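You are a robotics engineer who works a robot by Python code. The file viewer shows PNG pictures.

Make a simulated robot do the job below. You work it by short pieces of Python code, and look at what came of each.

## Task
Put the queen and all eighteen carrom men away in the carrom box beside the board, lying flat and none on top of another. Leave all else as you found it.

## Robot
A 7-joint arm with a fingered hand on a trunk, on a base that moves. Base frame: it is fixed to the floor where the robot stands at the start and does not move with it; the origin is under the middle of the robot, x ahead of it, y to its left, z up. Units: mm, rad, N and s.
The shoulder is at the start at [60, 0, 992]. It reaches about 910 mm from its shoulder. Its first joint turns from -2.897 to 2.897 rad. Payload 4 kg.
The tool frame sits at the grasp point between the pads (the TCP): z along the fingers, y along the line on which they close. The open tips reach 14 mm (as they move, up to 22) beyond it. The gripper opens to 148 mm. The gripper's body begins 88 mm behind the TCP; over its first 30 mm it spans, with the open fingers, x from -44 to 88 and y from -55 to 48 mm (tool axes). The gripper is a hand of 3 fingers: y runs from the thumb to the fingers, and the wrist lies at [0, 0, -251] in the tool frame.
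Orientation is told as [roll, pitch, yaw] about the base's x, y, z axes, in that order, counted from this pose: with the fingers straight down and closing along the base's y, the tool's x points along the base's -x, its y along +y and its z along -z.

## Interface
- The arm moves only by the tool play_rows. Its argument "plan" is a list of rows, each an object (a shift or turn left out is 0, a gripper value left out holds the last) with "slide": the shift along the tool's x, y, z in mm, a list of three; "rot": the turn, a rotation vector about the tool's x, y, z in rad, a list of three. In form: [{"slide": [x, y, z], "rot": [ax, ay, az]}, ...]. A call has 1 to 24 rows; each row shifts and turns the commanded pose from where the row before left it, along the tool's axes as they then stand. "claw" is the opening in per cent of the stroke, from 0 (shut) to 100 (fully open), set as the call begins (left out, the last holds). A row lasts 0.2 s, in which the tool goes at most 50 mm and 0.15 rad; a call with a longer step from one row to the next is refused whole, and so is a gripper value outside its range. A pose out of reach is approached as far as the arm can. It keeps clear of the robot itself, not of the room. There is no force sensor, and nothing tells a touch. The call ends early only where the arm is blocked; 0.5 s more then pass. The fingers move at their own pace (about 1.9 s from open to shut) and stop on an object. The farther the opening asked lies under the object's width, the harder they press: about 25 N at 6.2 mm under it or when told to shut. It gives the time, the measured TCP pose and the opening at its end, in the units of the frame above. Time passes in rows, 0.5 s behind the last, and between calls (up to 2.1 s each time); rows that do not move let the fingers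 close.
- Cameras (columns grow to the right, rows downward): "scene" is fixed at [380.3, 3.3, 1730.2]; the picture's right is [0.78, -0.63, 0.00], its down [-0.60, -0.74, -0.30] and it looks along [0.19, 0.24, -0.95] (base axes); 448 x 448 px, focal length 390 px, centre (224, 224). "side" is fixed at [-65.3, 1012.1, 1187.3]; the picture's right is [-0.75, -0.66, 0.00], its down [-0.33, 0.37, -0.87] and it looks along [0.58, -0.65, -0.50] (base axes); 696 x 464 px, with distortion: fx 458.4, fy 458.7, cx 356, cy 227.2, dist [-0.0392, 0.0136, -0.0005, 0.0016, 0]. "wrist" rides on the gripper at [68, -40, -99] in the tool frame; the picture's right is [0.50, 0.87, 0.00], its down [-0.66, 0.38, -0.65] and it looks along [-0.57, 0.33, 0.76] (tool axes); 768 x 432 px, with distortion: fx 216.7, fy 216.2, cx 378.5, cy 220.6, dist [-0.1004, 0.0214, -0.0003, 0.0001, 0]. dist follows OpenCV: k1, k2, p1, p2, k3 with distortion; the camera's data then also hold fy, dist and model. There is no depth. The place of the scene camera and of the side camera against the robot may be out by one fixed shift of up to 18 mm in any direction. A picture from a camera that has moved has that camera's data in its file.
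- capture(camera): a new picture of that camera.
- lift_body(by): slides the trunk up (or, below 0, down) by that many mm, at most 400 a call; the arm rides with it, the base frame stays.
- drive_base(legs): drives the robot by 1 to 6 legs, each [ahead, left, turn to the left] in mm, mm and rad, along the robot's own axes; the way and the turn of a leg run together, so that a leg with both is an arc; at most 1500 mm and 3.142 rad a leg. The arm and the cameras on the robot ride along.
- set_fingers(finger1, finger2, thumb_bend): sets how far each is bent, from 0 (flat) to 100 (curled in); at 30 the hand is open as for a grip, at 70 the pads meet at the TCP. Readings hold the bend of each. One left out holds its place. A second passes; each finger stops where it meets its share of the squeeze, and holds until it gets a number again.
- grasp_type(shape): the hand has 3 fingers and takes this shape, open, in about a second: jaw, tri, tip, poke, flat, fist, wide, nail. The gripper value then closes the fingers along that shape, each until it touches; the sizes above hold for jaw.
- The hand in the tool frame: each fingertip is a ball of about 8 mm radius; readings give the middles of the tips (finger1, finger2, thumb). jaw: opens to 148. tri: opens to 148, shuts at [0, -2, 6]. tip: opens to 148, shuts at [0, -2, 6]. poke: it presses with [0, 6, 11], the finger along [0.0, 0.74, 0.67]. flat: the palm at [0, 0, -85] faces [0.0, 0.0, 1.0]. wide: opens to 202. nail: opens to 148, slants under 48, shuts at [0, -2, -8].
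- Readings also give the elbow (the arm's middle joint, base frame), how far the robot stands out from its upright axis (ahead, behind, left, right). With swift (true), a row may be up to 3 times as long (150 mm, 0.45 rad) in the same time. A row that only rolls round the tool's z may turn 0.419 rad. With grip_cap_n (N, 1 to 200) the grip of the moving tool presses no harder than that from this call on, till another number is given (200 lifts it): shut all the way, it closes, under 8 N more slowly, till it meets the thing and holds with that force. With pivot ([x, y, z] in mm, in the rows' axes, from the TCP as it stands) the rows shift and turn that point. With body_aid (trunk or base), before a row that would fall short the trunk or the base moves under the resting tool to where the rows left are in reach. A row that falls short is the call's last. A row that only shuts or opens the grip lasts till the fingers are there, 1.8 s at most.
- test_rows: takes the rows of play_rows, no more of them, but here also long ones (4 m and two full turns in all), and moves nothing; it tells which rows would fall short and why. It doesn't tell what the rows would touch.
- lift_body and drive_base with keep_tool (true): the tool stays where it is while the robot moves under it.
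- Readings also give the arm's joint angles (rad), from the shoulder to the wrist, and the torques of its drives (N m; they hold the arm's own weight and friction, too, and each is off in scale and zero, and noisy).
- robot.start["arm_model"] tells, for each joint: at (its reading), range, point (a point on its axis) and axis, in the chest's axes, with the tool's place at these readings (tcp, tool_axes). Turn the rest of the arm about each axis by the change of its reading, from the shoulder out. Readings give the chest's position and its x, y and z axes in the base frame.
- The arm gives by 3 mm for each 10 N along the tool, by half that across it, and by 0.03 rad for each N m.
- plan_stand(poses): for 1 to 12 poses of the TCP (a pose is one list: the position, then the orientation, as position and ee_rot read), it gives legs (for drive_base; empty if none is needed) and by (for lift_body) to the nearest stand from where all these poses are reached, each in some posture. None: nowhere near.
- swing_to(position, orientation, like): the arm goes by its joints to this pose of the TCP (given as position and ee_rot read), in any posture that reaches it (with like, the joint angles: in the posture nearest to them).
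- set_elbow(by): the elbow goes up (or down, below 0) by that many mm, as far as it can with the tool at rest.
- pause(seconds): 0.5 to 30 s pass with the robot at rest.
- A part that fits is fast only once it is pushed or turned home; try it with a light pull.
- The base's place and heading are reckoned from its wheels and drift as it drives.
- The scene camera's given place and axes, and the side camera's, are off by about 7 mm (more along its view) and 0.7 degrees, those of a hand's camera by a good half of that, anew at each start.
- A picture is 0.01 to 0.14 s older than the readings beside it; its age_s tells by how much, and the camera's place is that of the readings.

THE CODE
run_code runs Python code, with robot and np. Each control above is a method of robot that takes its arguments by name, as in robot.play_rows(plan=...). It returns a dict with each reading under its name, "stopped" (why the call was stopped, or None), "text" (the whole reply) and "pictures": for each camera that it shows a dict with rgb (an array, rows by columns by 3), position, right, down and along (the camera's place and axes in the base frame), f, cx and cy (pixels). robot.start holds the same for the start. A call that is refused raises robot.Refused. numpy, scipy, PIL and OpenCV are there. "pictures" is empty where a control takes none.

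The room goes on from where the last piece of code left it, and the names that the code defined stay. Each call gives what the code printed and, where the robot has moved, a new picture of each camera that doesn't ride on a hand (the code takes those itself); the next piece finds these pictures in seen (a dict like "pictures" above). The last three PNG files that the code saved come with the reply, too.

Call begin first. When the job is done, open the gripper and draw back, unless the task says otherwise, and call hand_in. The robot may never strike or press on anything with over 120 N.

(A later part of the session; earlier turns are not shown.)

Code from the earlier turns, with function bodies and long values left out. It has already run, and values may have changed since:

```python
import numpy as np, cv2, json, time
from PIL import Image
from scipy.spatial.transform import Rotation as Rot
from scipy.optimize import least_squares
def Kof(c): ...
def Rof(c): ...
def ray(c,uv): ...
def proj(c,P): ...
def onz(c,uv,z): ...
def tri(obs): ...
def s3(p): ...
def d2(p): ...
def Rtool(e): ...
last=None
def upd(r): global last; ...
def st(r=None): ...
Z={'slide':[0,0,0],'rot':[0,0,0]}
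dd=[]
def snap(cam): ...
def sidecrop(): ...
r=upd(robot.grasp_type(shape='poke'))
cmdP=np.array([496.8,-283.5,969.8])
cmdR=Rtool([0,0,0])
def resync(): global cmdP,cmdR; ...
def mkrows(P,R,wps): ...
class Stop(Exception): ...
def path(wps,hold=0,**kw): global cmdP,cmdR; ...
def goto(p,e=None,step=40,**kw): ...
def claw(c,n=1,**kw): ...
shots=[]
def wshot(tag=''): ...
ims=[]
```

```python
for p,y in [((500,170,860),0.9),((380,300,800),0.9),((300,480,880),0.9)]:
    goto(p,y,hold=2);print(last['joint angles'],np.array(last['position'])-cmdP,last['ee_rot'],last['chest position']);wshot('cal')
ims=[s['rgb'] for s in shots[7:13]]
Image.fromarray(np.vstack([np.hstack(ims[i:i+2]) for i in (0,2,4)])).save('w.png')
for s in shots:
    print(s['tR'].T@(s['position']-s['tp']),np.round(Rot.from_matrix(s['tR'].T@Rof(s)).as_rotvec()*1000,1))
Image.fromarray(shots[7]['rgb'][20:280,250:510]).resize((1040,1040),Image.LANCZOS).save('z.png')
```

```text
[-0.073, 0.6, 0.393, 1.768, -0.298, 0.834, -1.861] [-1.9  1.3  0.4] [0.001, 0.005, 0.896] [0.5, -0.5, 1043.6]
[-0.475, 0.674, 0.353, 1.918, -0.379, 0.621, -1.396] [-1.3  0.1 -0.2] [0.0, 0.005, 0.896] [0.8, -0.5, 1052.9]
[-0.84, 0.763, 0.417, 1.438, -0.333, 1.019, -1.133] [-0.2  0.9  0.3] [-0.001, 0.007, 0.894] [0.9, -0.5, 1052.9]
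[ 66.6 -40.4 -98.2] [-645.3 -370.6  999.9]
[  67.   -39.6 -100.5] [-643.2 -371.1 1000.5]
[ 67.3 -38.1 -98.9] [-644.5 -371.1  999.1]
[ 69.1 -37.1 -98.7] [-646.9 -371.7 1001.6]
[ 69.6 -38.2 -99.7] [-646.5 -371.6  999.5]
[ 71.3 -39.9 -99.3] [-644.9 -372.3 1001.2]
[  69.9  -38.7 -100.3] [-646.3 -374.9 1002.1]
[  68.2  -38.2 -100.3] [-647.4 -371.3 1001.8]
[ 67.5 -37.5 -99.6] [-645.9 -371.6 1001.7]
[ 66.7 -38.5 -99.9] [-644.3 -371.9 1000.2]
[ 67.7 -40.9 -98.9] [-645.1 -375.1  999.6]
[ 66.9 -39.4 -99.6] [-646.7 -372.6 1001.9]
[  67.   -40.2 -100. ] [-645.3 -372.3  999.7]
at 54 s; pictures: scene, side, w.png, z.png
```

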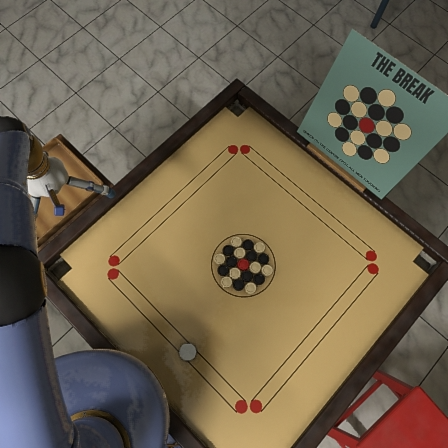

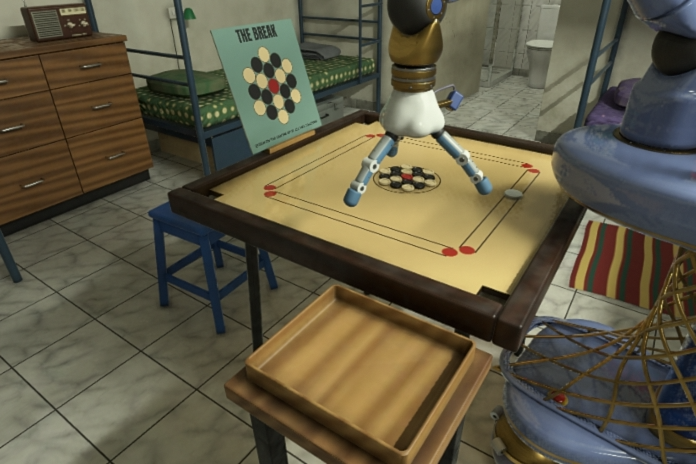

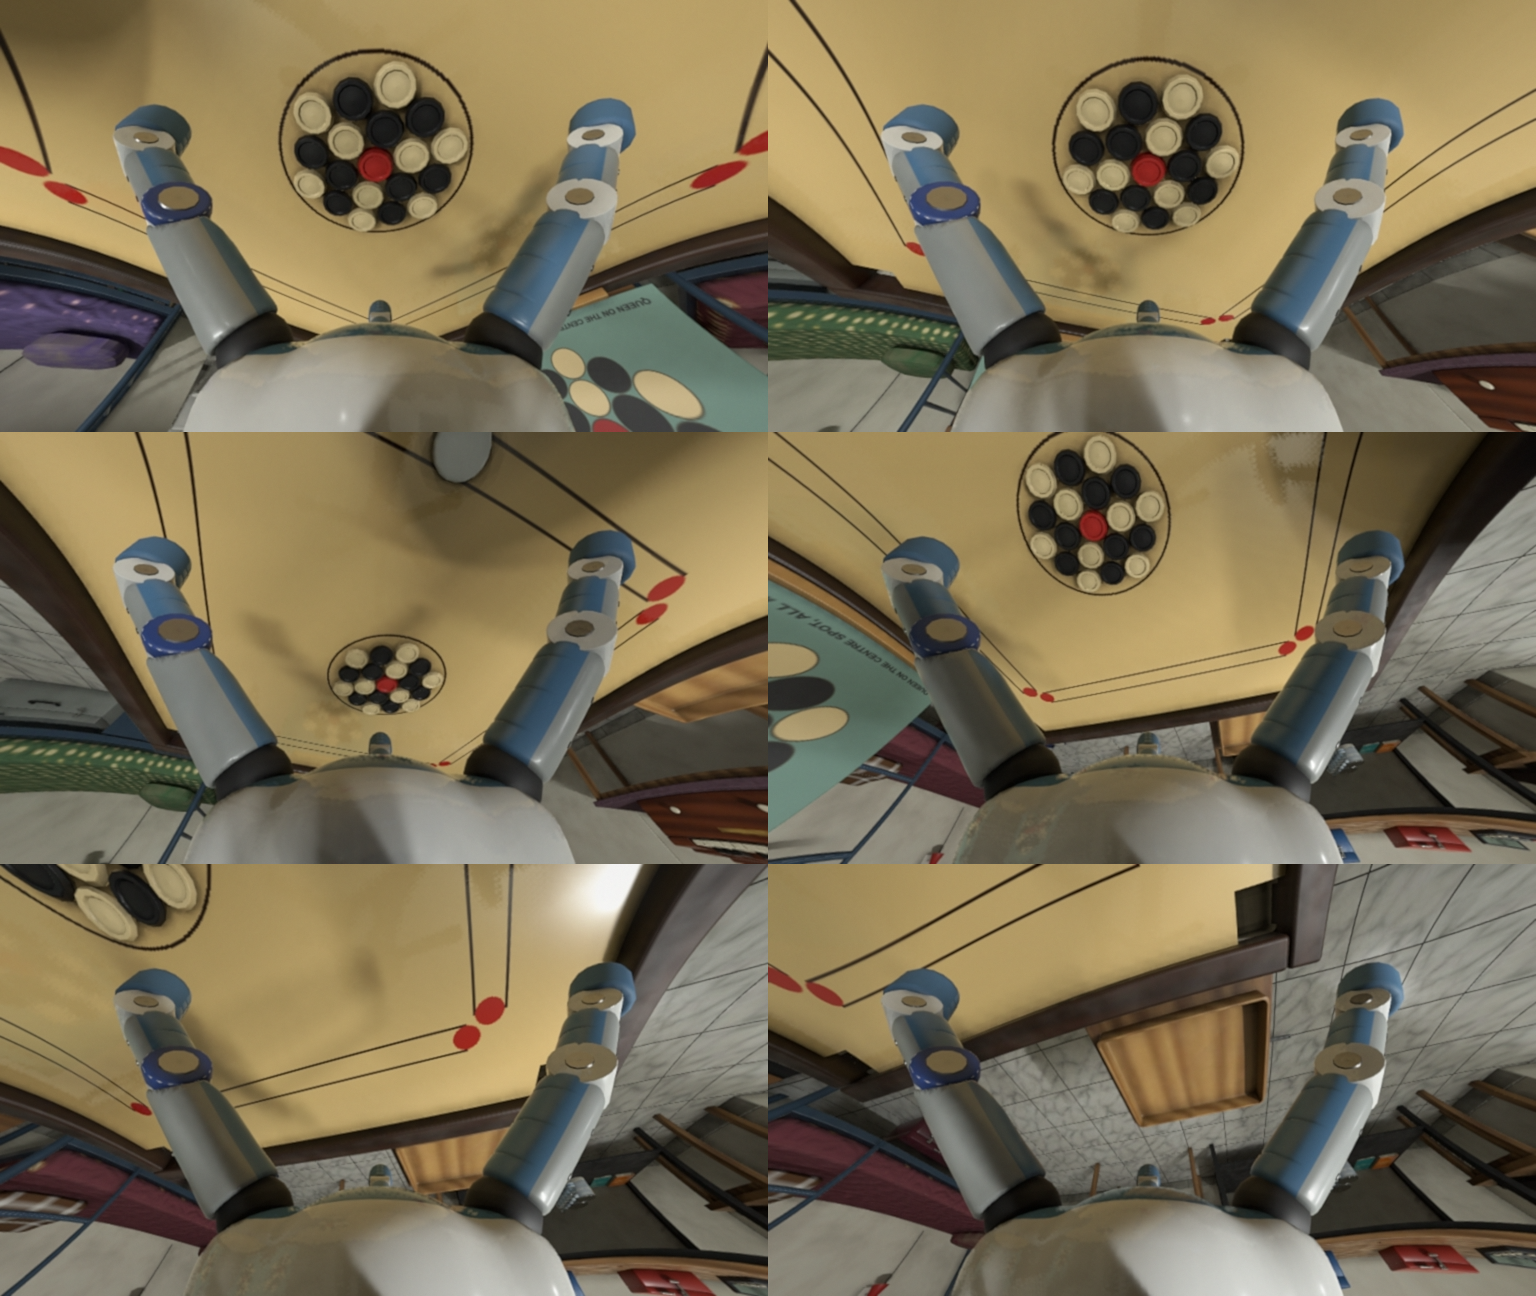

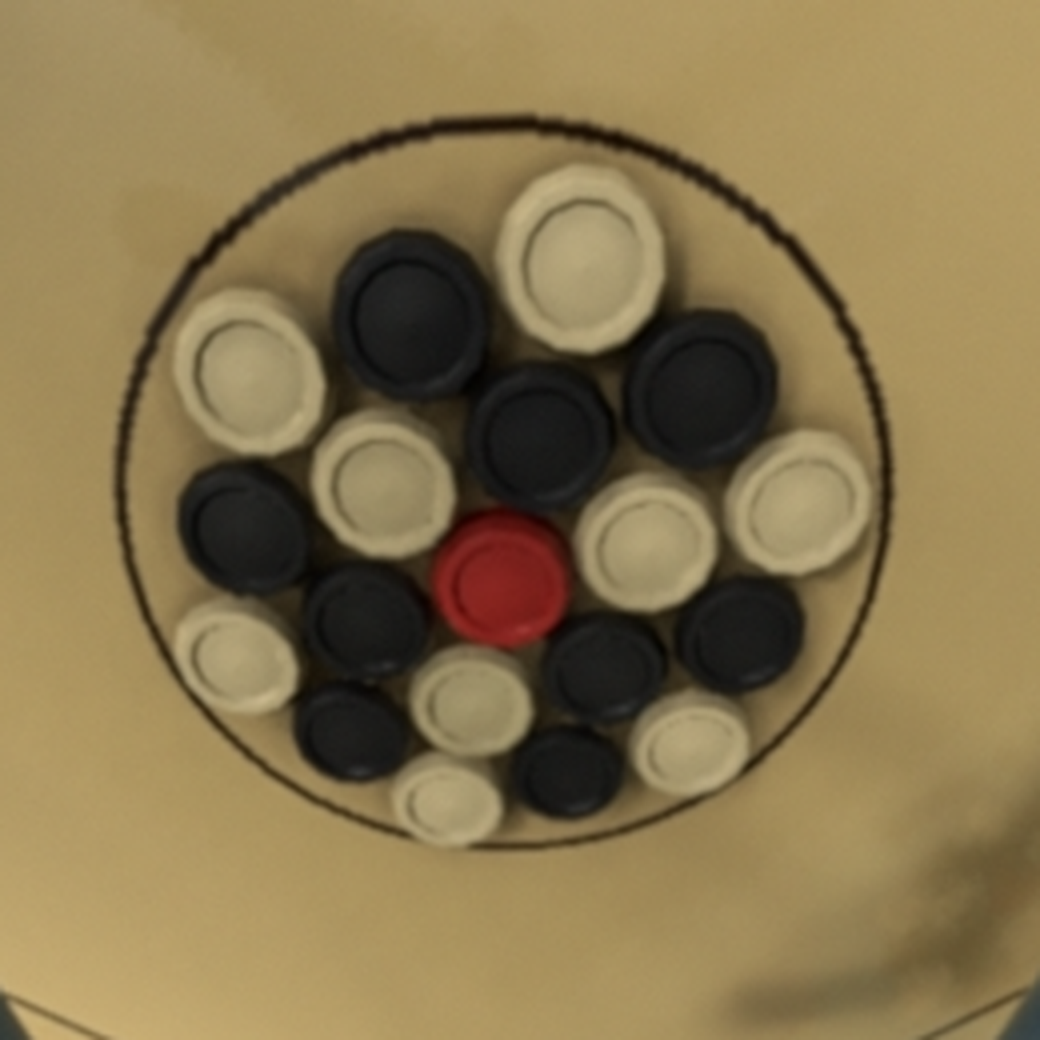

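```python
from scipy.ndimage import map_coordinates, gaussian_filter
dots0=np.array([[288.5,356.6],[267.6,328.9],[743.1,414.7],[770.3,393.2],[828.8,-58.1],[807.1,-85.7],[355.6,-144.6],[327,-124.3]])
def redblobs(im,amin=25):
    f=im.astype(float);s=(f[...,0]-f[...,1])/(f[...,0]+f[...,1]+10)
    n,l,stt,ce=cv2.connectedComponentsWithStats((s>0.28).astype(np.uint8))
    return [(ce[i],stt[i],l==i) for i in range(1,n) if stt[i,4]>amin]
def corr(c,x):
    c2=dict(c);R=Rof(c);c2['position']=c['position']+R@x[:3];R2=R@Rot.from_rotvec(x[3:6]/1000).as_matrix()
    c2['right'],c2['down'],c2['along']=R2.T;return c2
def ringpts(c,x,cen,z,rad,w):
    g=gaussian_filter(c['rgb'].astype(float)[...,0],0.6);cc=corr(c,x);out=[]
    for a in np.arange(0,360,5)*np.pi/180:
        rr=np.arange(rad-w[0],rad+w[1],0.2);P=np.c_[cen[0]+rr*np.cos(a),cen[1]+rr*np.sin(a),np.full(len(rr),z)]
        uv=proj(cc,P)
        if uv.min()<3 or uv[:,0].max()>764 or uv[:,1].max()>300: continue
        v=map_coordinates(g,uv[:,::-1].T,order=1);i=np.argmin(v)
        if i<8 or i>len(v)-9: continue
        bg=min(v[:i].max(),v[i:].max())
        if bg-v[i]<25 or bg<100: continue
        wt=np.clip((bg+v[i])/2-v,0,None);wt[np.abs(rr-rr[i])>2.5]=0
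        if (wt>0).sum()*0.2>4.6: continue
        out.append((uv*wt[:,None]).sum(0)/wt.sum())
    return np.array(out).reshape(-1,2)
dobs=[];qobs=[]
for i,c in enumerate(shots):
    for ce,stt,m in redblobs(c['rgb']):
        ys,xs=np.nonzero(m)
        if stt[0]<2 or stt[1]<2 or stt[0]+stt[2]>766: continue
        P=onz(c,np.c_[xs,ys],721)
        if not np.all(np.isfinite(P)) or ray(c,ce)[0,2]>-0.2: continue
        p=P.mean(0);ev=np.sqrt(np.linalg.eigvalsh(np.cov(P[:,:2].T)))*4
        d=np.linalg.norm(dots0-p[:2],axis=1)
        if d.min()<20 and ev[0]>24 and ev[1]<40: dobs.append((i,d.argmin(),np.c_[xs,ys]));print(i,d.argmin(),p,ev)
        if np.linalg.norm(p[:2]-[547,133])<20: qobs.append((i,ce));print(i,'Q',p,ev)
print(tri([(shots[i],ce) for i,ce in qobs]))
```

```text
1 Q [546.6 123.8 721. ] [30.3 30.8]
2 Q [545.8 124.2 721. ] [29.4 30.1]
3 Q [545.  132.5 721. ] [29.4 30.4]
4 Q [554.  134.6 721. ] [29.2 31.1]
5 Q [561.3 126.6 721. ] [29.9 30.5]
6 Q [552.4 132.9 721. ] [28.1 30.1]
7 Q [542.7 133.5 721. ] [28.2 29.8]
8 Q [541.  120.1 721. ] [28.  29.6]
10 Q [546.  123.6 721. ] [29.6 31. ]
(array([551.9, 126.1, 696.8]), [0.5, 1.0, 0.6, 0.2, 1.5, 1.3, 0.4, 0.5, 0.5])
at 54 s; pictures: none, as the robot has not moved
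```

```python
x0=np.zeros(6)
robs=[(i,ringpts(c,x0,(551.9,126.1),690,92,(7,8))) for i,c in enumerate(shots[:11])]
print([len(r) for i,r in robs])
dobs=[]
for i,c in enumerate(shots):
    for ce,stt,m in redblobs(c['rgb']):
        ys,xs=np.nonzero(m)
        if stt[0]<2 or stt[1]<2 or stt[0]+stt[2]>766 or ray(c,ce)[0,2]>-0.15: continue
        P=onz(c,np.c_[xs,ys],690)
        p=P.mean(0);ev=np.sqrt(np.linalg.eigvalsh(np.cov(P[:,:2].T)))*4
        d=np.linalg.norm(dots0+[4,-7]-p[:2],axis=1)
        if d.min()<45: print(i,d.argmin(),p,ev,stt[4]);dobs.append((i,d.argmin(),np.c_[xs,ys],ev))
```

```text
[0, 0, 13, 1, 0, 0, 19, 6, 10, 0, 0]
0 1 [264.  319.2 690. ] [28.2 29.6] 701
0 0 [285.2 347.4 690. ] [28.4 29.4] 459
0 5 [813.4 -91.7 690. ] [26.  27.6] 97
0 4 [834. -64. 690.] [26.7 27.4] 87
0 2 [740.9 410.6 690. ] [26.1 27.3] 44
0 3 [769.2 390.3 690. ] [23.7 28.5] 40
1 2 [744.6 412.4 690. ] [25.9 28.7] 74
1 3 [772.5 391.1 690. ] [25.9 28.3] 70
2 2 [744.8 413.3 690. ] [26.  28.4] 77
2 3 [772.9 392.1 690. ] [25.7 27.6] 71
3 2 [746.1 414.  690. ] [28.3 30.1] 692
3 7 [ 334.5 -138.   690. ] [27.8 29.8] 487
3 3 [774.1 392.6 690. ] [29.  29.6] 429
3 6 [ 362.3 -159.   690. ] [26.4 29.9] 312
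3 4 [837.5 -63.6 690. ] [24.9 27.3] 57
4 7 [ 333.5 -137.6  690. ] [27.8 28. ] 72
4 6 [ 361.4 -158.6  690. ] [25.9 29.5] 68
5 0 [290.5 340.6 690. ] [19.1 26.3] 60
6 4 [841.2 -69.7 690. ] [27.2 30.6] 291
6 5 [819.7 -97.6 690. ] [28.1 29. ] 211
6 7 [ 333.9 -139.7  690. ] [24.8 28.9] 76
6 6 [ 361.3 -160.6  690. ] [24.8 27.9] 70
7 3 [775.1 392.2 690. ] [29.3 30.5] 753
7 6 [ 361.8 -159.9  690. ] [28.6 29.5] 499
8 5 [816.6 -94.9 690. ] [20.1 26.9] 121
8 2 [747.1 412.7 690. ] [23.8 27.6] 57
8 3 [773.1 391.  690. ] [27.1 27.5] 63
9 1 [265.6 322.8 690. ] [28.  29.6] 498
9 0 [287.  350.9 690. ] [28.5 30. ] 363
9 2 [742.6 411.7 690. ] [26.1 26.9] 34
10 1 [267.2 319.  690. ] [27.5 29.8] 185
10 0 [288.1 347.2 690. ] [27.8 28.7] 157
10 3 [771.3 389.6 690. ] [25.7 27.4] 80
10 2 [743.2 410.7 690. ] [25.7 28.7] 79
11 1 [268.3 320.5 690. ] [28.8 30.5] 609
11 0 [289.4 348.6 690. ] [28.8 30.5] 494
11 3 [774.  393.1 690. ] [28.1 29.1] 152
12 2 [748.7 413.7 690. ] [26.7 28.9] 388
at 54 s; pictures: none, as the robot has not moved
```

```python
dob=[(i,j,px) for i,j,px,ev in dobs if ev[0]>24.5 and (i,j) not in((3,6),)]
# representative pixel for each dot: projection of area-weighted plane centroid
def dotpix(c,px):
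    P=onz(c,px,690.);w=np.linalg.norm(P-c['position'],axis=1)**3
    v=ray(c,px)@Rof(c);w=w*v[:,2]**3
    return proj(c,(P*w[:,None]).sum(0)/w.sum())[0]
dob=[(i,j,dotpix(shots[i],px)) for i,j,px in dob]
dinit=np.array([np.mean([onz(shots[i],uv,690)[0,:2] for i,jj,uv in dob if jj==j],0) for j in range(8)])
robs=[(i,ringpts(c,x0,(552,126),690,84.5,(5,7))) for i,c in enumerate(shots[:11])]
print([len(r) for i,r in robs])
def res(p,pri=True,pershot=True):
    x=p[:6];z=p[6];cen=p[7:9];rad=p[9];dd=p[10:26].reshape(8,2);q=p[26:29];off=p[29:].reshape(-1,6)
    cs=[corr(c,x+off[i]) for i,c in enumerate(shots[:13])];out=[]
    for i,j,uv in dob: out+=list((proj(cs[i],[*dd[j],z])[0]-uv)/0.4)
    for i,uv in qobs: out+=list((proj(cs[i],q)[0]-uv)/0.6)
    for i,uv in robs:
        if len(uv): out+=list((np.linalg.norm(onz(cs[i],uv,z)[:,:2]-cen,axis=1)-rad)/0.6)
    out+=list(x/np.array([4,4,4,7,7,7.]));out+=list((off/np.array([.5,.5,.5,1.5,1.5,1.5])).ravel())
    return np.array(out)
p0=np.r_[x0,690,552,126,85,dinit.ravel(),552,126,697,np.zeros(13*6)]
sol=least_squares(res,p0,loss='soft_l1');p=sol.x
cov=np.linalg.inv(sol.jac.T@sol.jac);sd=np.sqrt(np.diag(cov))
np.set_printoptions(precision=2)
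print('mount',p[:6],sd[:6]);print('z,cen,rad',p[6:10],sd[6:10]);print(p[10:26].reshape(8,2));print('Q',p[26:29],sd[26:29]);print(p[29:].reshape(-1,6));print(np.sqrt(np.mean(sol.fun**2)))
```

```text
[57, 70, 71, 71, 67, 69, 59, 69, 68, 35, 59]
mount [ 0.95 -1.35 -1.71 -4.99 -8.79  7.  ] [0.34 2.91 3.37 1.   1.72 1.72]
z,cen,rad [692.44 552.54 125.87  83.98] [4.46 0.26 0.24 0.16]
[[ 290.7   347.62]
 [ 269.46  319.86]
 [ 746.55  408.74]
 [ 774.42  387.51]
 [ 834.69  -67.64]
 [ 813.4   -95.12]
 [ 358.65 -155.48]
 [ 331.13 -134.48]]
Q [551.95 125.73 694.35] [0.34 0.32 4.51]
[[ 0.27  0.44 -0.06 -0.72  0.05  0.69]
 [-0.06  0.02  0.37 -0.09  0.05 -0.42]
 [-0.59 -0.31 -0.28  0.61 -0.59 -0.34]
 [ 0.01  0.25  0.11 -0.5  -1.12  1.21]
 [ 0.32  0.03 -0.    0.22  0.8   0.48]
 [-0.16  0.43  0.38 -1.3  -0.32 -0.1 ]
 [-0.38 -0.47 -0.48  1.62 -1.21 -0.26]
 [ 0.55  0.03  0.11 -0.04 -0.26  0.71]
 [-0.27 -0.23 -0.23  0.18 -0.03 -0.6 ]
 [-0.   -0.05  0.39 -0.09  0.3  -0.36]
 [ 0.13  0.02 -0.45 -0.14  0.77 -0.5 ]
 [ 0.08 -0.15 -0.07  0.37  0.3  -0.05]
 [ 0.07  0.    0.12 -0.14  0.72  0.07]]
0.4109061727930988
at 54 s; pictures: none, as the robot has not moved
```

```python
XM=p[:6].copy();ZB=692.4;DOTS=p[10:26].reshape(8,2).copy();CEN=p[7:9].copy()
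path([((180,520,880),0.6),((0,500,880),0.0)],hold=2);print(last['joint angles'],last['stands out'])
a=wshot('leg')
goto((-80,520,800),-0.6,hold=2);print(last['joint angles'],last['stands out'])
b=wshot('leg')
Image.fromarray(np.vstack([a['rgb'],b['rgb']])).resize((1536,1728),Image.LANCZOS).save('w.png')
```

```text
[-1.529, 0.642, 0.229, 1.604, -0.171, 0.916, 0.253] [261.0, 285.0, 570.0, 261.0]
[-1.782, 0.862, 0.079, 1.457, -0.073, 0.824, 0.918] [261.0, 285.0, 636.0, 261.0]
at 58 s; pictures: scene, side, w.png
```

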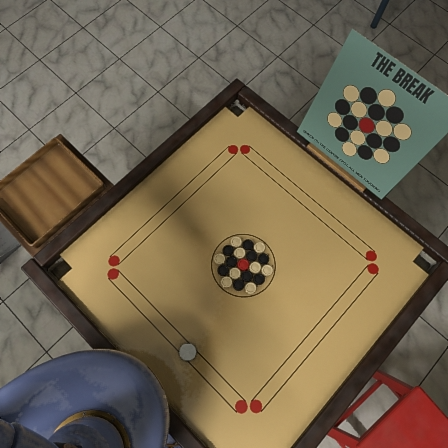

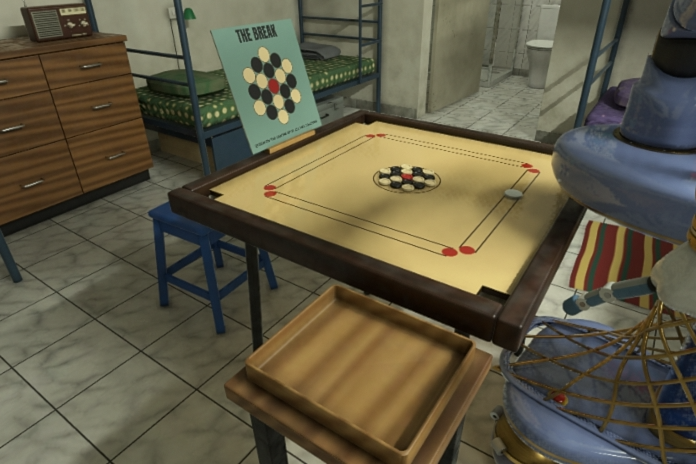

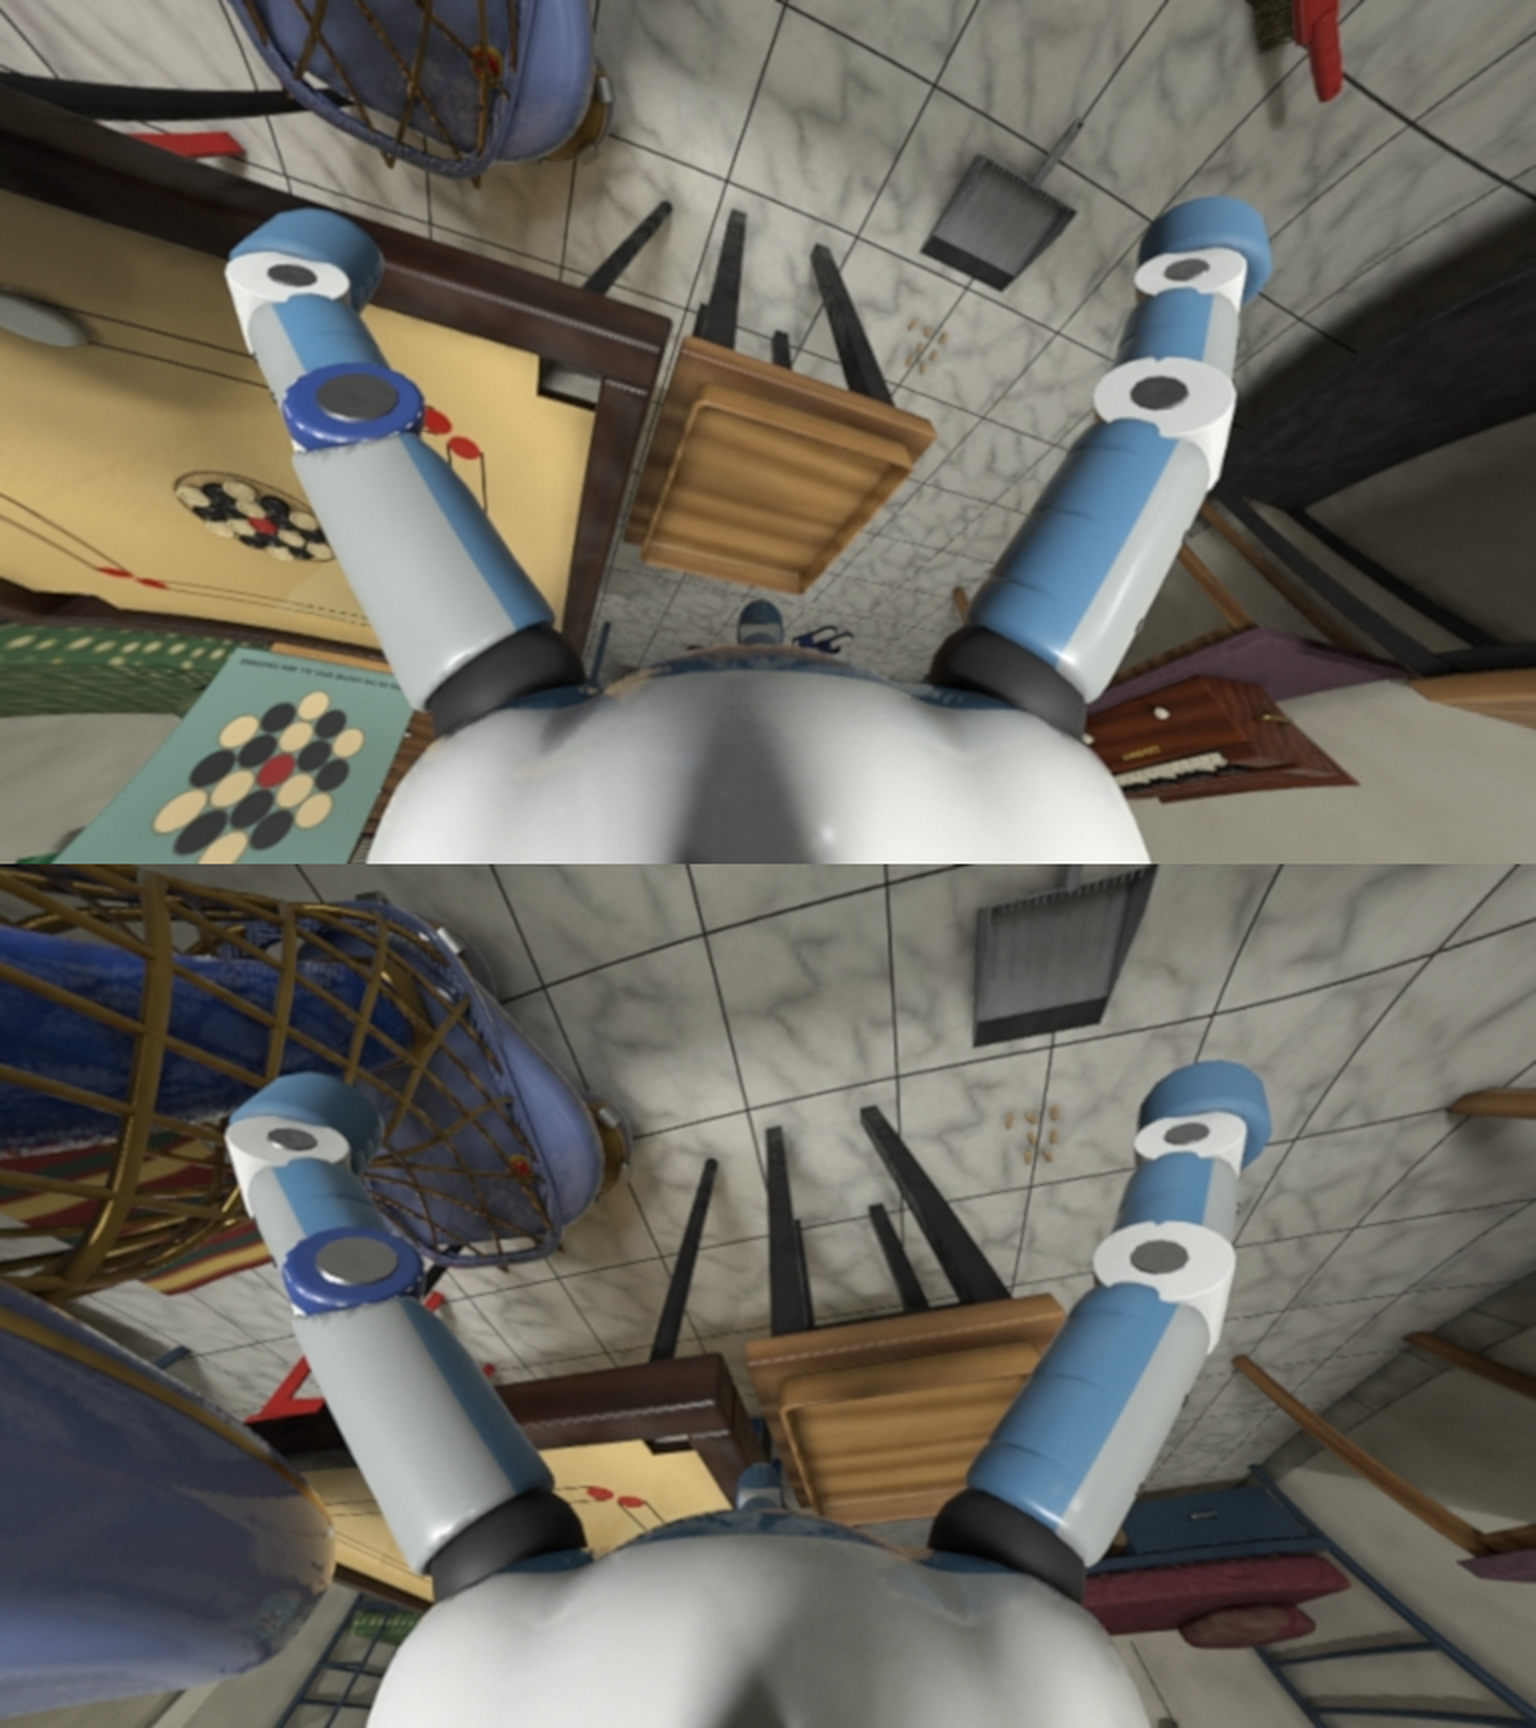

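```python
A=corr(a,XM);B=corr(b,XM)
def ab(pa,pb): return tri([(A,d2(pa)),(B,d2((pb[0],pb[1]-864)))])
for k,(pa,pb) in {'boardleg':((665,205),(711,1162)),'stool1':((738,212),(774,1129)),'stool2':((821,246),(869,1108)),'wheel':((607,105),(626,1140)),'pan':((921,248),(975,1046)),
  'stooltop1':((685,337),(747,1345)),'stooltop2':((936,424),(1050,1294)),'frame':((672,318),(722,1355)),'estop':((487,63),(520,1167)),'boxc':((700,402),(784,1406))}.items():
    print(k,ab(pa,pb),onz(A,d2(pa),0),onz(B,d2((pb[0],pb[1]-864)),0))
print(onz(A,d2(np.array([(345,100)])),0))
for z in(100,200): print(onz(A,d2(np.array([(590,20),(595,80),(570,140),(500,168),(470,178),(400,160),(310,115),(255,50)])),z))
print(robot.plan_stand(poses=[[350,740,680,0,0,0],[150,720,680,0,0,0],[650,100,700,0,0,0]]))
```

```text
boardleg (array([206.27, 388.11, -21.69]), [0.6, 0.6]) [[199.96 389.24   0.  ]] [[198.   391.95   0.  ]]
stool1 (array([143.11, 531.51, -11.86]), [1.0, 1.0]) [[140.05 529.82   0.  ]] [[139.72 532.36   0.  ]]
stool2 (array([118.57, 728.54, -21.64]), [1.8, 1.8]) [[113.74 721.07   0.  ]] [[112.87 725.62   0.  ]]
wheel (array([ 56.42, 285.49, 214.49]), [10.5, 10.5]) [[ 85.01 224.36   0.  ]] [[130.66 220.94   0.  ]]
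pan (array([  3.74, 906.46,  26.82]), [2.8, 2.8]) [[  5.07 915.86   0.  ]] [[  9.64 921.     0.  ]]
stooltop1 (array([123.17, 493.47, 626.52]), [0.1, 0.1]) [[463.65 548.41   0.  ]] [[768.19 406.91  -0.  ]]
stooltop2 (array([ 82.86, 756.59, 632.9 ]), [3.7, 3.7]) [[ 363.57 1302.36    0.  ]] [[ 647.18 1271.87    0.  ]]
frame (array([ 93.17, 475.98, 664.07]), [1.5, 1.5]) [[431.38 500.23   0.  ]] [[805.29 325.78   0.  ]]
estop (array([ 72.51, 121.43, 248.65]), [0.6, 0.6]) [[121.43   6.55   0.  ]] [[160.51 -35.38   0.  ]]
boxc (array([144.47, 524.06, 680.78]), [0.3, 0.3]) [[629.32 664.01   0.  ]] [[1082.9   500.68    0.  ]]
[[ 303.9  -235.36   -0.  ]]
[[ -26.4   189.38  100.  ]
 [  44.5   219.63  100.  ]
 [ 149.01  206.28  100.  ]
 [ 251.11  100.43  100.  ]
 [ 293.76   51.    100.  ]
 [ 321.17  -74.74  100.  ]
 [ 319.21 -222.19  100.  ]
 [ 263.03 -283.59  100.  ]]
[[ -31.37  220.31  200.  ]
 [  31.5   247.13  200.  ]
 [ 124.16  235.29  200.  ]
 [ 214.7   141.43  200.  ]
 [ 252.52   97.6   200.  ]
 [ 276.82  -13.89  200.  ]
 [ 275.08 -144.64  200.  ]
 [ 225.26 -199.08  200.  ]]
{'stopped': None, 'text': 'legs: [[675.0, 750.0, 0.0], [0.0, 0.0, -1.047]]\nby: 0.0', 'legs': [[675.0, 750.0, 0.0], [0.0, 0.0, -1.047]], 'by': 0.0, 'pictures': {}}
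at 58 s; pictures: scene, side
```

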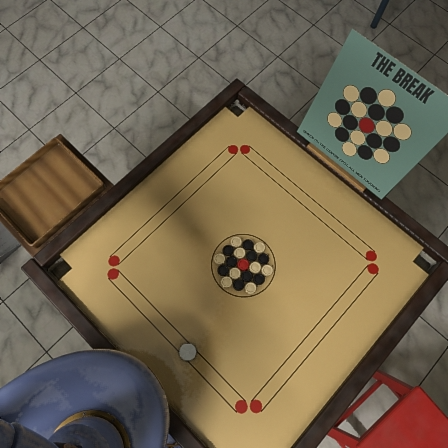

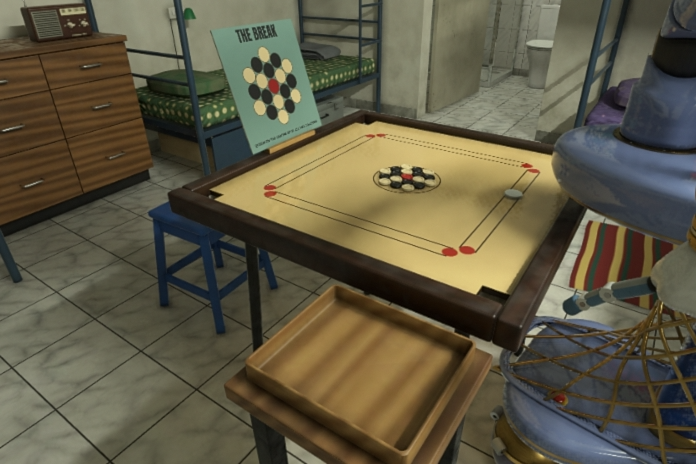

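```python
path([((-80,520,900),-0.6),((-100,500,900),1.3),((-120,480,900),3.0)],hold=1);print(last['joint angles'],last['stands out'],last['elbow'])
a=wshot('back');Image.fromarray(a['rgb']).resize((1536,864),Image.LANCZOS).save('w.png')
A=corr(a,XM)
for P in [(-350,200,0),(-350,400,0),(-200,450,0),(-50,480,0),(-400,0,0)]: print(P,proj(A,P)*2)
```

```text
[-1.349, 0.812, 0.899, 1.543, -0.679, 1.122, -2.169] [261.0, 285.0, 601.0, 261.0] [92.3, 261.4, 1268.3]
(-350, 200, 0) [[834.17 289.77]]
(-350, 400, 0) [[755.6  258.96]]
(-200, 450, 0) [[758.97 183.18]]
(-50, 480, 0) [[772.98  97.06]]
(-400, 0, 0) [[894.46 335.42]]
at 65 s; pictures: scene, side, w.png
```

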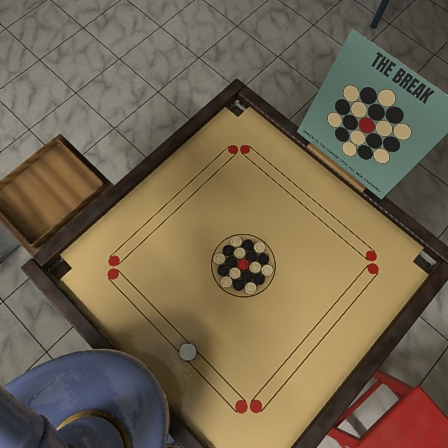

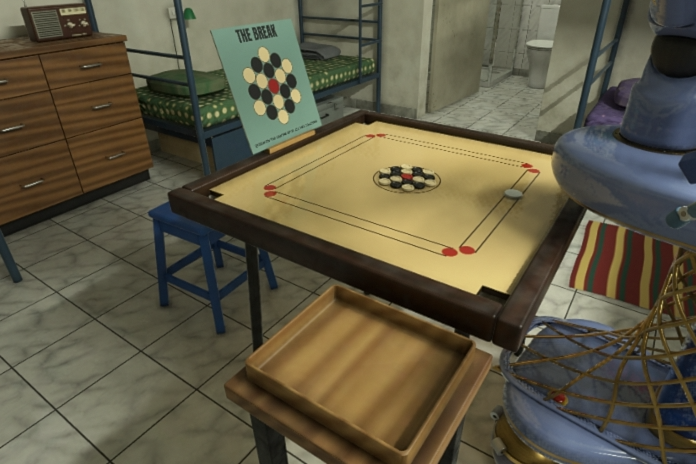

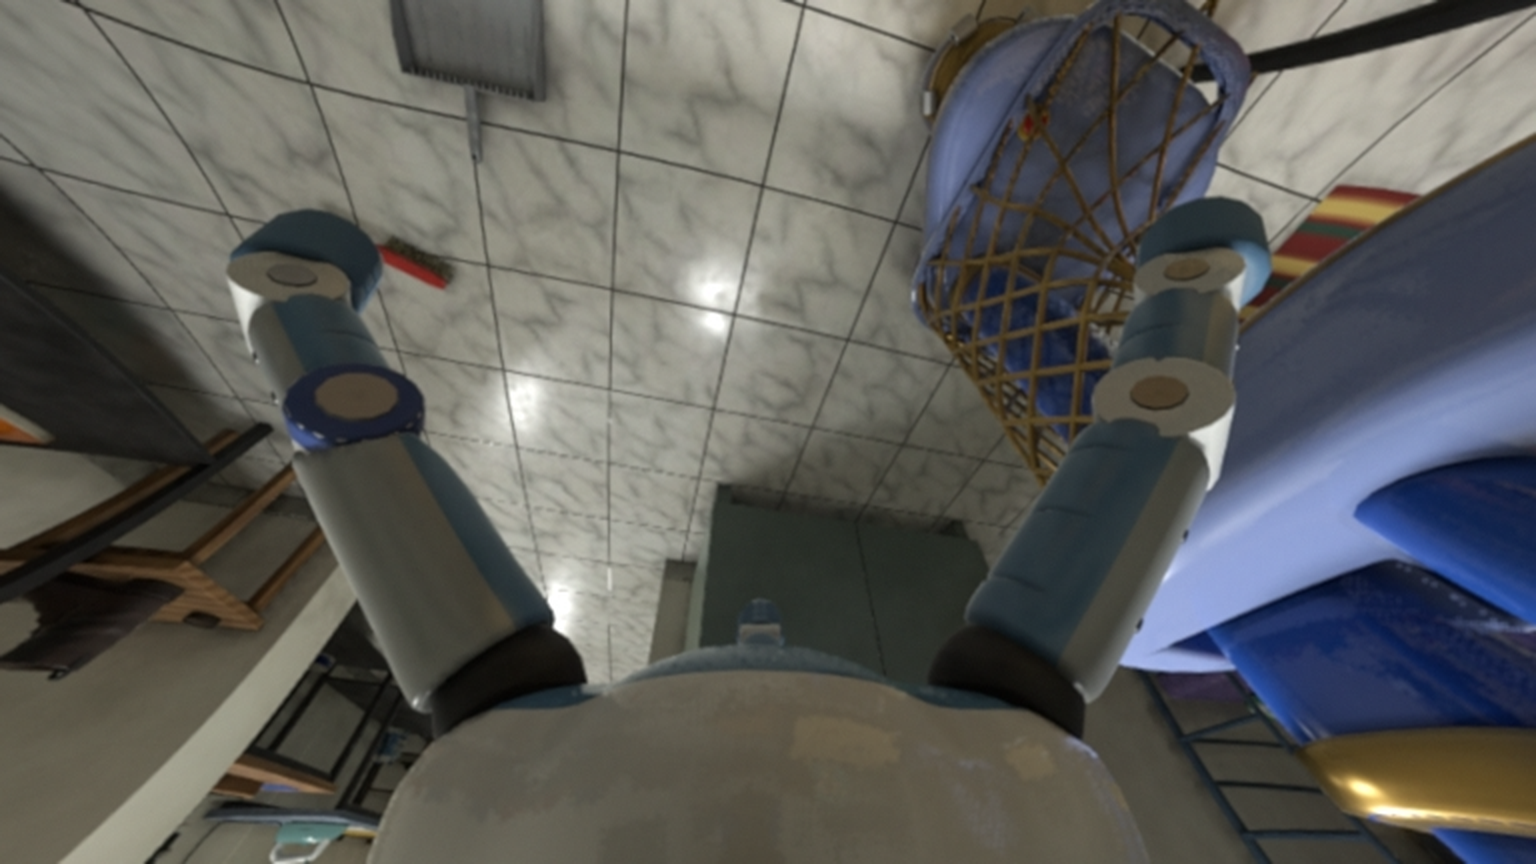

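```python
path([((-50,500,900),1.5),((200,430,900),0.5),((400,200,900),0.3)]);print(last['joint angles'],last['elbow'])
r=upd(robot.drive_base(legs=[[-50,40,0],[0,140,0]]));print(r['text']);resync()
```

```text
[-0.363, 0.333, 0.195, 2.049, -0.084, 0.768, -1.26] [193.4, 58.0, 1360.1]
time: 73.6
position: [348.4, 379.0, 899.5]
ee_rot: [0.001, 0.001, 0.296]
finger_gap: 202.0
shape: wide
bend: [4.0, 5.0, 0.0]
fingertips: [[95.1, 55.3, -12.0], [-95.2, 55.1, -11.8], [-0.3, -109.3, -14.2]]
joint angles: [-0.367, 0.335, 0.194, 2.049, -0.089, 0.766, -1.255]
joint torques: [-0.24, -11.4, 0.96, -4.43, 0.07, 0.01, -0.01]
elbow: [140.3, 240.0, 1358.1]
trunk travel left (down, up): [-487.0, 103.0]
robot x, y, heading: [-51.2, 182.4, 0.003]
stands out: [487.0, 328.0, 340.0, 319.0]
chest position: [-48.6, 180.4, 1051.9]
chest axes: [[1.0, 0.0001, -0.0003], [-0.0001, 1.0, 0.0005], [0.0003, -0.0005, 1.0]]
at 74 s; pictures: scene, side
```

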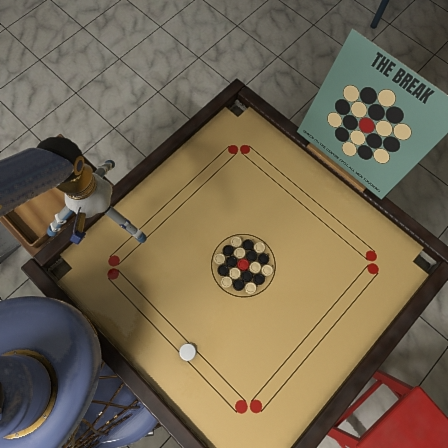

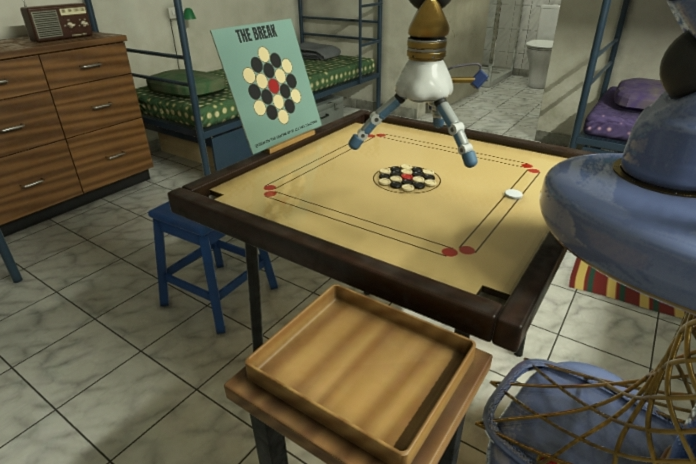

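```python
bs=[]
for p_,y in [((255,640,800),0.13-0.524),((255,640,800),0.13-0.524+1.571),((255,640,800),0.13-0.524+3.1416)]:
    if cmdP[2]>850: goto((270,600,860),0)
    goto(p_,y,hold=2);print(last['joint angles'],np.array(last['position'])-cmdP,last['ee_rot'],last['chest position'],last['elbow']);bs.append(wshot('box'))
def ortho(c,cen,half,z,s=4,ang=0.,x=None):
    # top view: picture up = +x (turned by ang), left = +y
    cc=corr(c,XM) if x is None else (c if x is False else corr(c,x))
    hx,hy=(half,half) if np.isscalar(half) else half
    i,j=np.mgrid[0:int(2*hx*s),0:int(2*hy*s)];u=hx-(i+.5)/s;v=hy-(j+.5)/s
    P=np.stack([cen[0]+u*np.cos(ang)-v*np.sin(ang),cen[1]+u*np.sin(ang)+v*np.cos(ang),np.full(u.shape,z)],-1).reshape(-1,3)
    q=(P-cc['position'])@Rof(cc);xn=q[:,0]/q[:,2];yn=q[:,1]/q[:,2];r2=xn**2+yn**2
    k1,k2,p1,p2,k3=cc.get('dist',np.zeros(5));f=1+k1*r2+k2*r2**2
    U=(xn*f+2*p1*xn*yn+p2*(r2+2*xn**2))*cc['f']+cc['cx'];V=(yn*f+p1*(r2+2*yn**2)+2*p2*xn*yn)*cc.get('fy',cc['f'])+cc['cy']
    U[q[:,2]<1]=-100
    return cv2.remap(c['rgb'],U.reshape(u.shape).astype(np.float32),V.reshape(u.shape).astype(np.float32),cv2.INTER_CUBIC)
Image.fromarray(np.vstack([cv2.resize(s['rgb'][:300,120:640],None,fx=2,fy=2,interpolation=cv2.INTER_CUBIC) for s in bs])).save('w.png')
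```

```text
[-1.033, 0.817, 0.075, 1.55, -0.08, 0.78, -0.04] [-0.2  0.6  0.5] [-0.004, -0.001, -0.39] [-48.9, 180.9, 1051.9] [147.0, 413.8, 1255.3]
[-0.796, 0.862, 0.426, 1.546, -0.44, 0.833, -1.36] [0.3 0.9 0.9] [0.001, 0.004, 1.181] [-48.9, 180.9, 1051.7] [194.4, 390.9, 1250.0]
[-0.588, 0.974, 0.764, 1.548, -0.784, 0.948, -2.714] [-0.2  1.1  0.6] [0.002, 0.0, 2.753] [-48.9, 180.9, 1051.7] [239.4, 361.1, 1218.7]
at 80 s; pictures: scene, side, w.png
```

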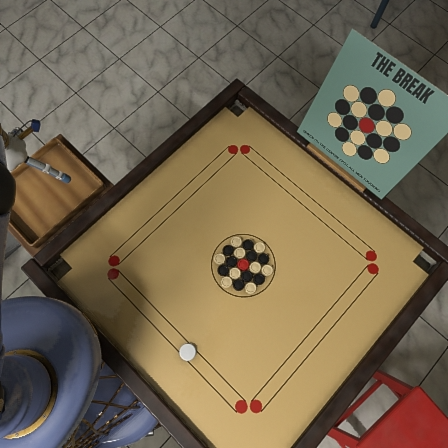

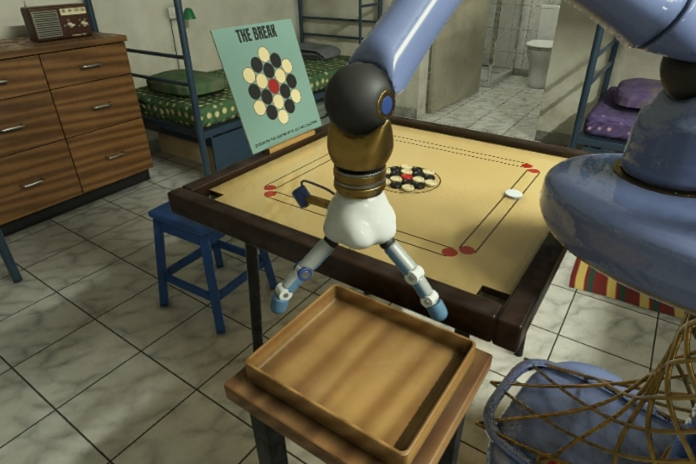

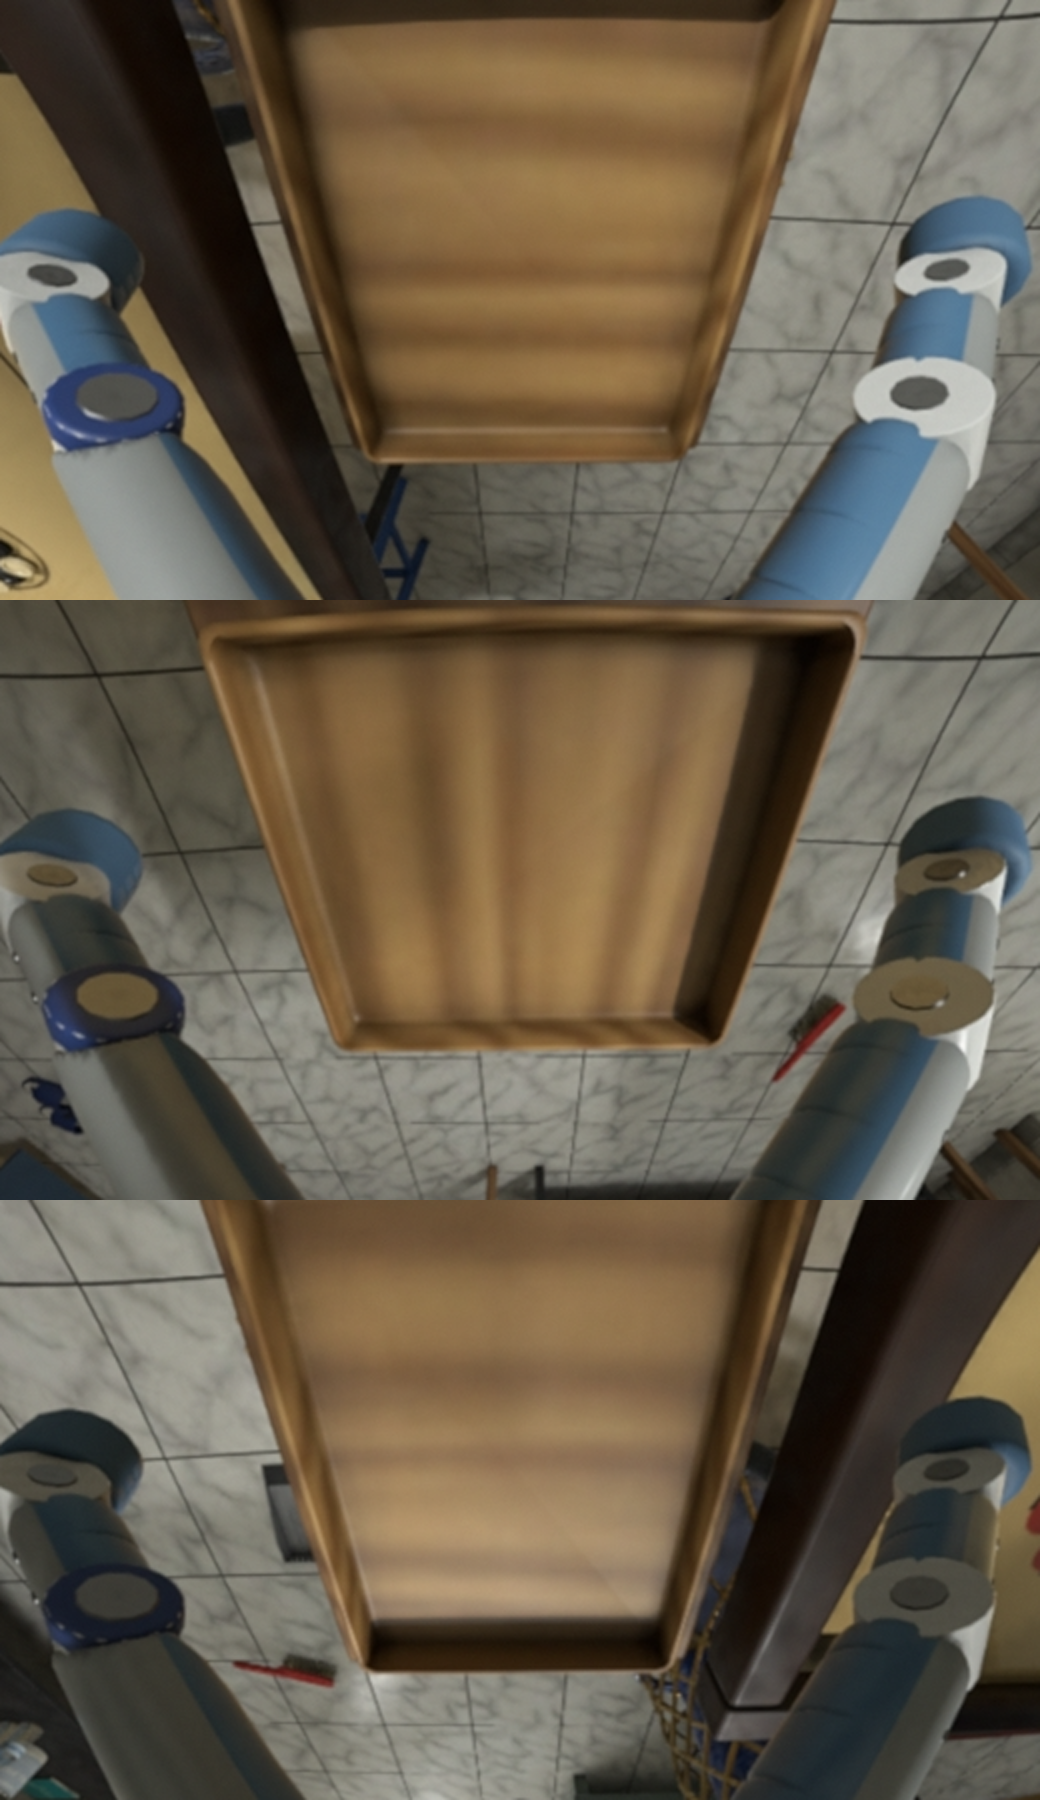

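```python
BC=[corr(s,XM) for s in bs]
def bp(k,x,y): return (BC[k],((x+.5)/2-.5+120,(y-600*k+.5)/2-.5))
print('rim far-right(x+,y-)',tri([bp(0,368,461),bp(1,205,630)]))
print('rim far-left(x+,y+)',tri([bp(0,686,459),bp(1,338,1048)]))
print('rim near-left',tri([bp(1,724,1046),bp(2,365,1671)]))
print('rim near-right',tri([bp(1,862,619),bp(2,672,1670)]))
print('floor far-right',tri([bp(0,384,430),bp(1,250,655)]))
print('floor far-left',tri([bp(0,672,428),bp(1,358,1019)]))
Image.fromarray(np.vstack([np.hstack([ortho(s,(255,640),(150,125),z,s=2,ang=0.13) for s in bs]) for z in (680,648)])).save('w.png')
```

```text
rim far-right(x+,y-) (array([386.65, 553.5 , 691.24]), [1.0, 1.0])
rim far-left(x+,y+) (array([369.2 , 774.62, 677.95]), [1.0, 1.0])
rim near-left (array([102.94, 735.86, 680.42]), [1.2, 1.2])
rim near-right (array([144.01, 520.61, 691.82]), [0.4, 0.4])
floor far-right (array([385.56, 558.23, 660.38]), [0.3, 0.3])
floor far-left (array([361.35, 767.66, 653.03]), [1.4, 1.4])
at 80 s; pictures: w.png
```

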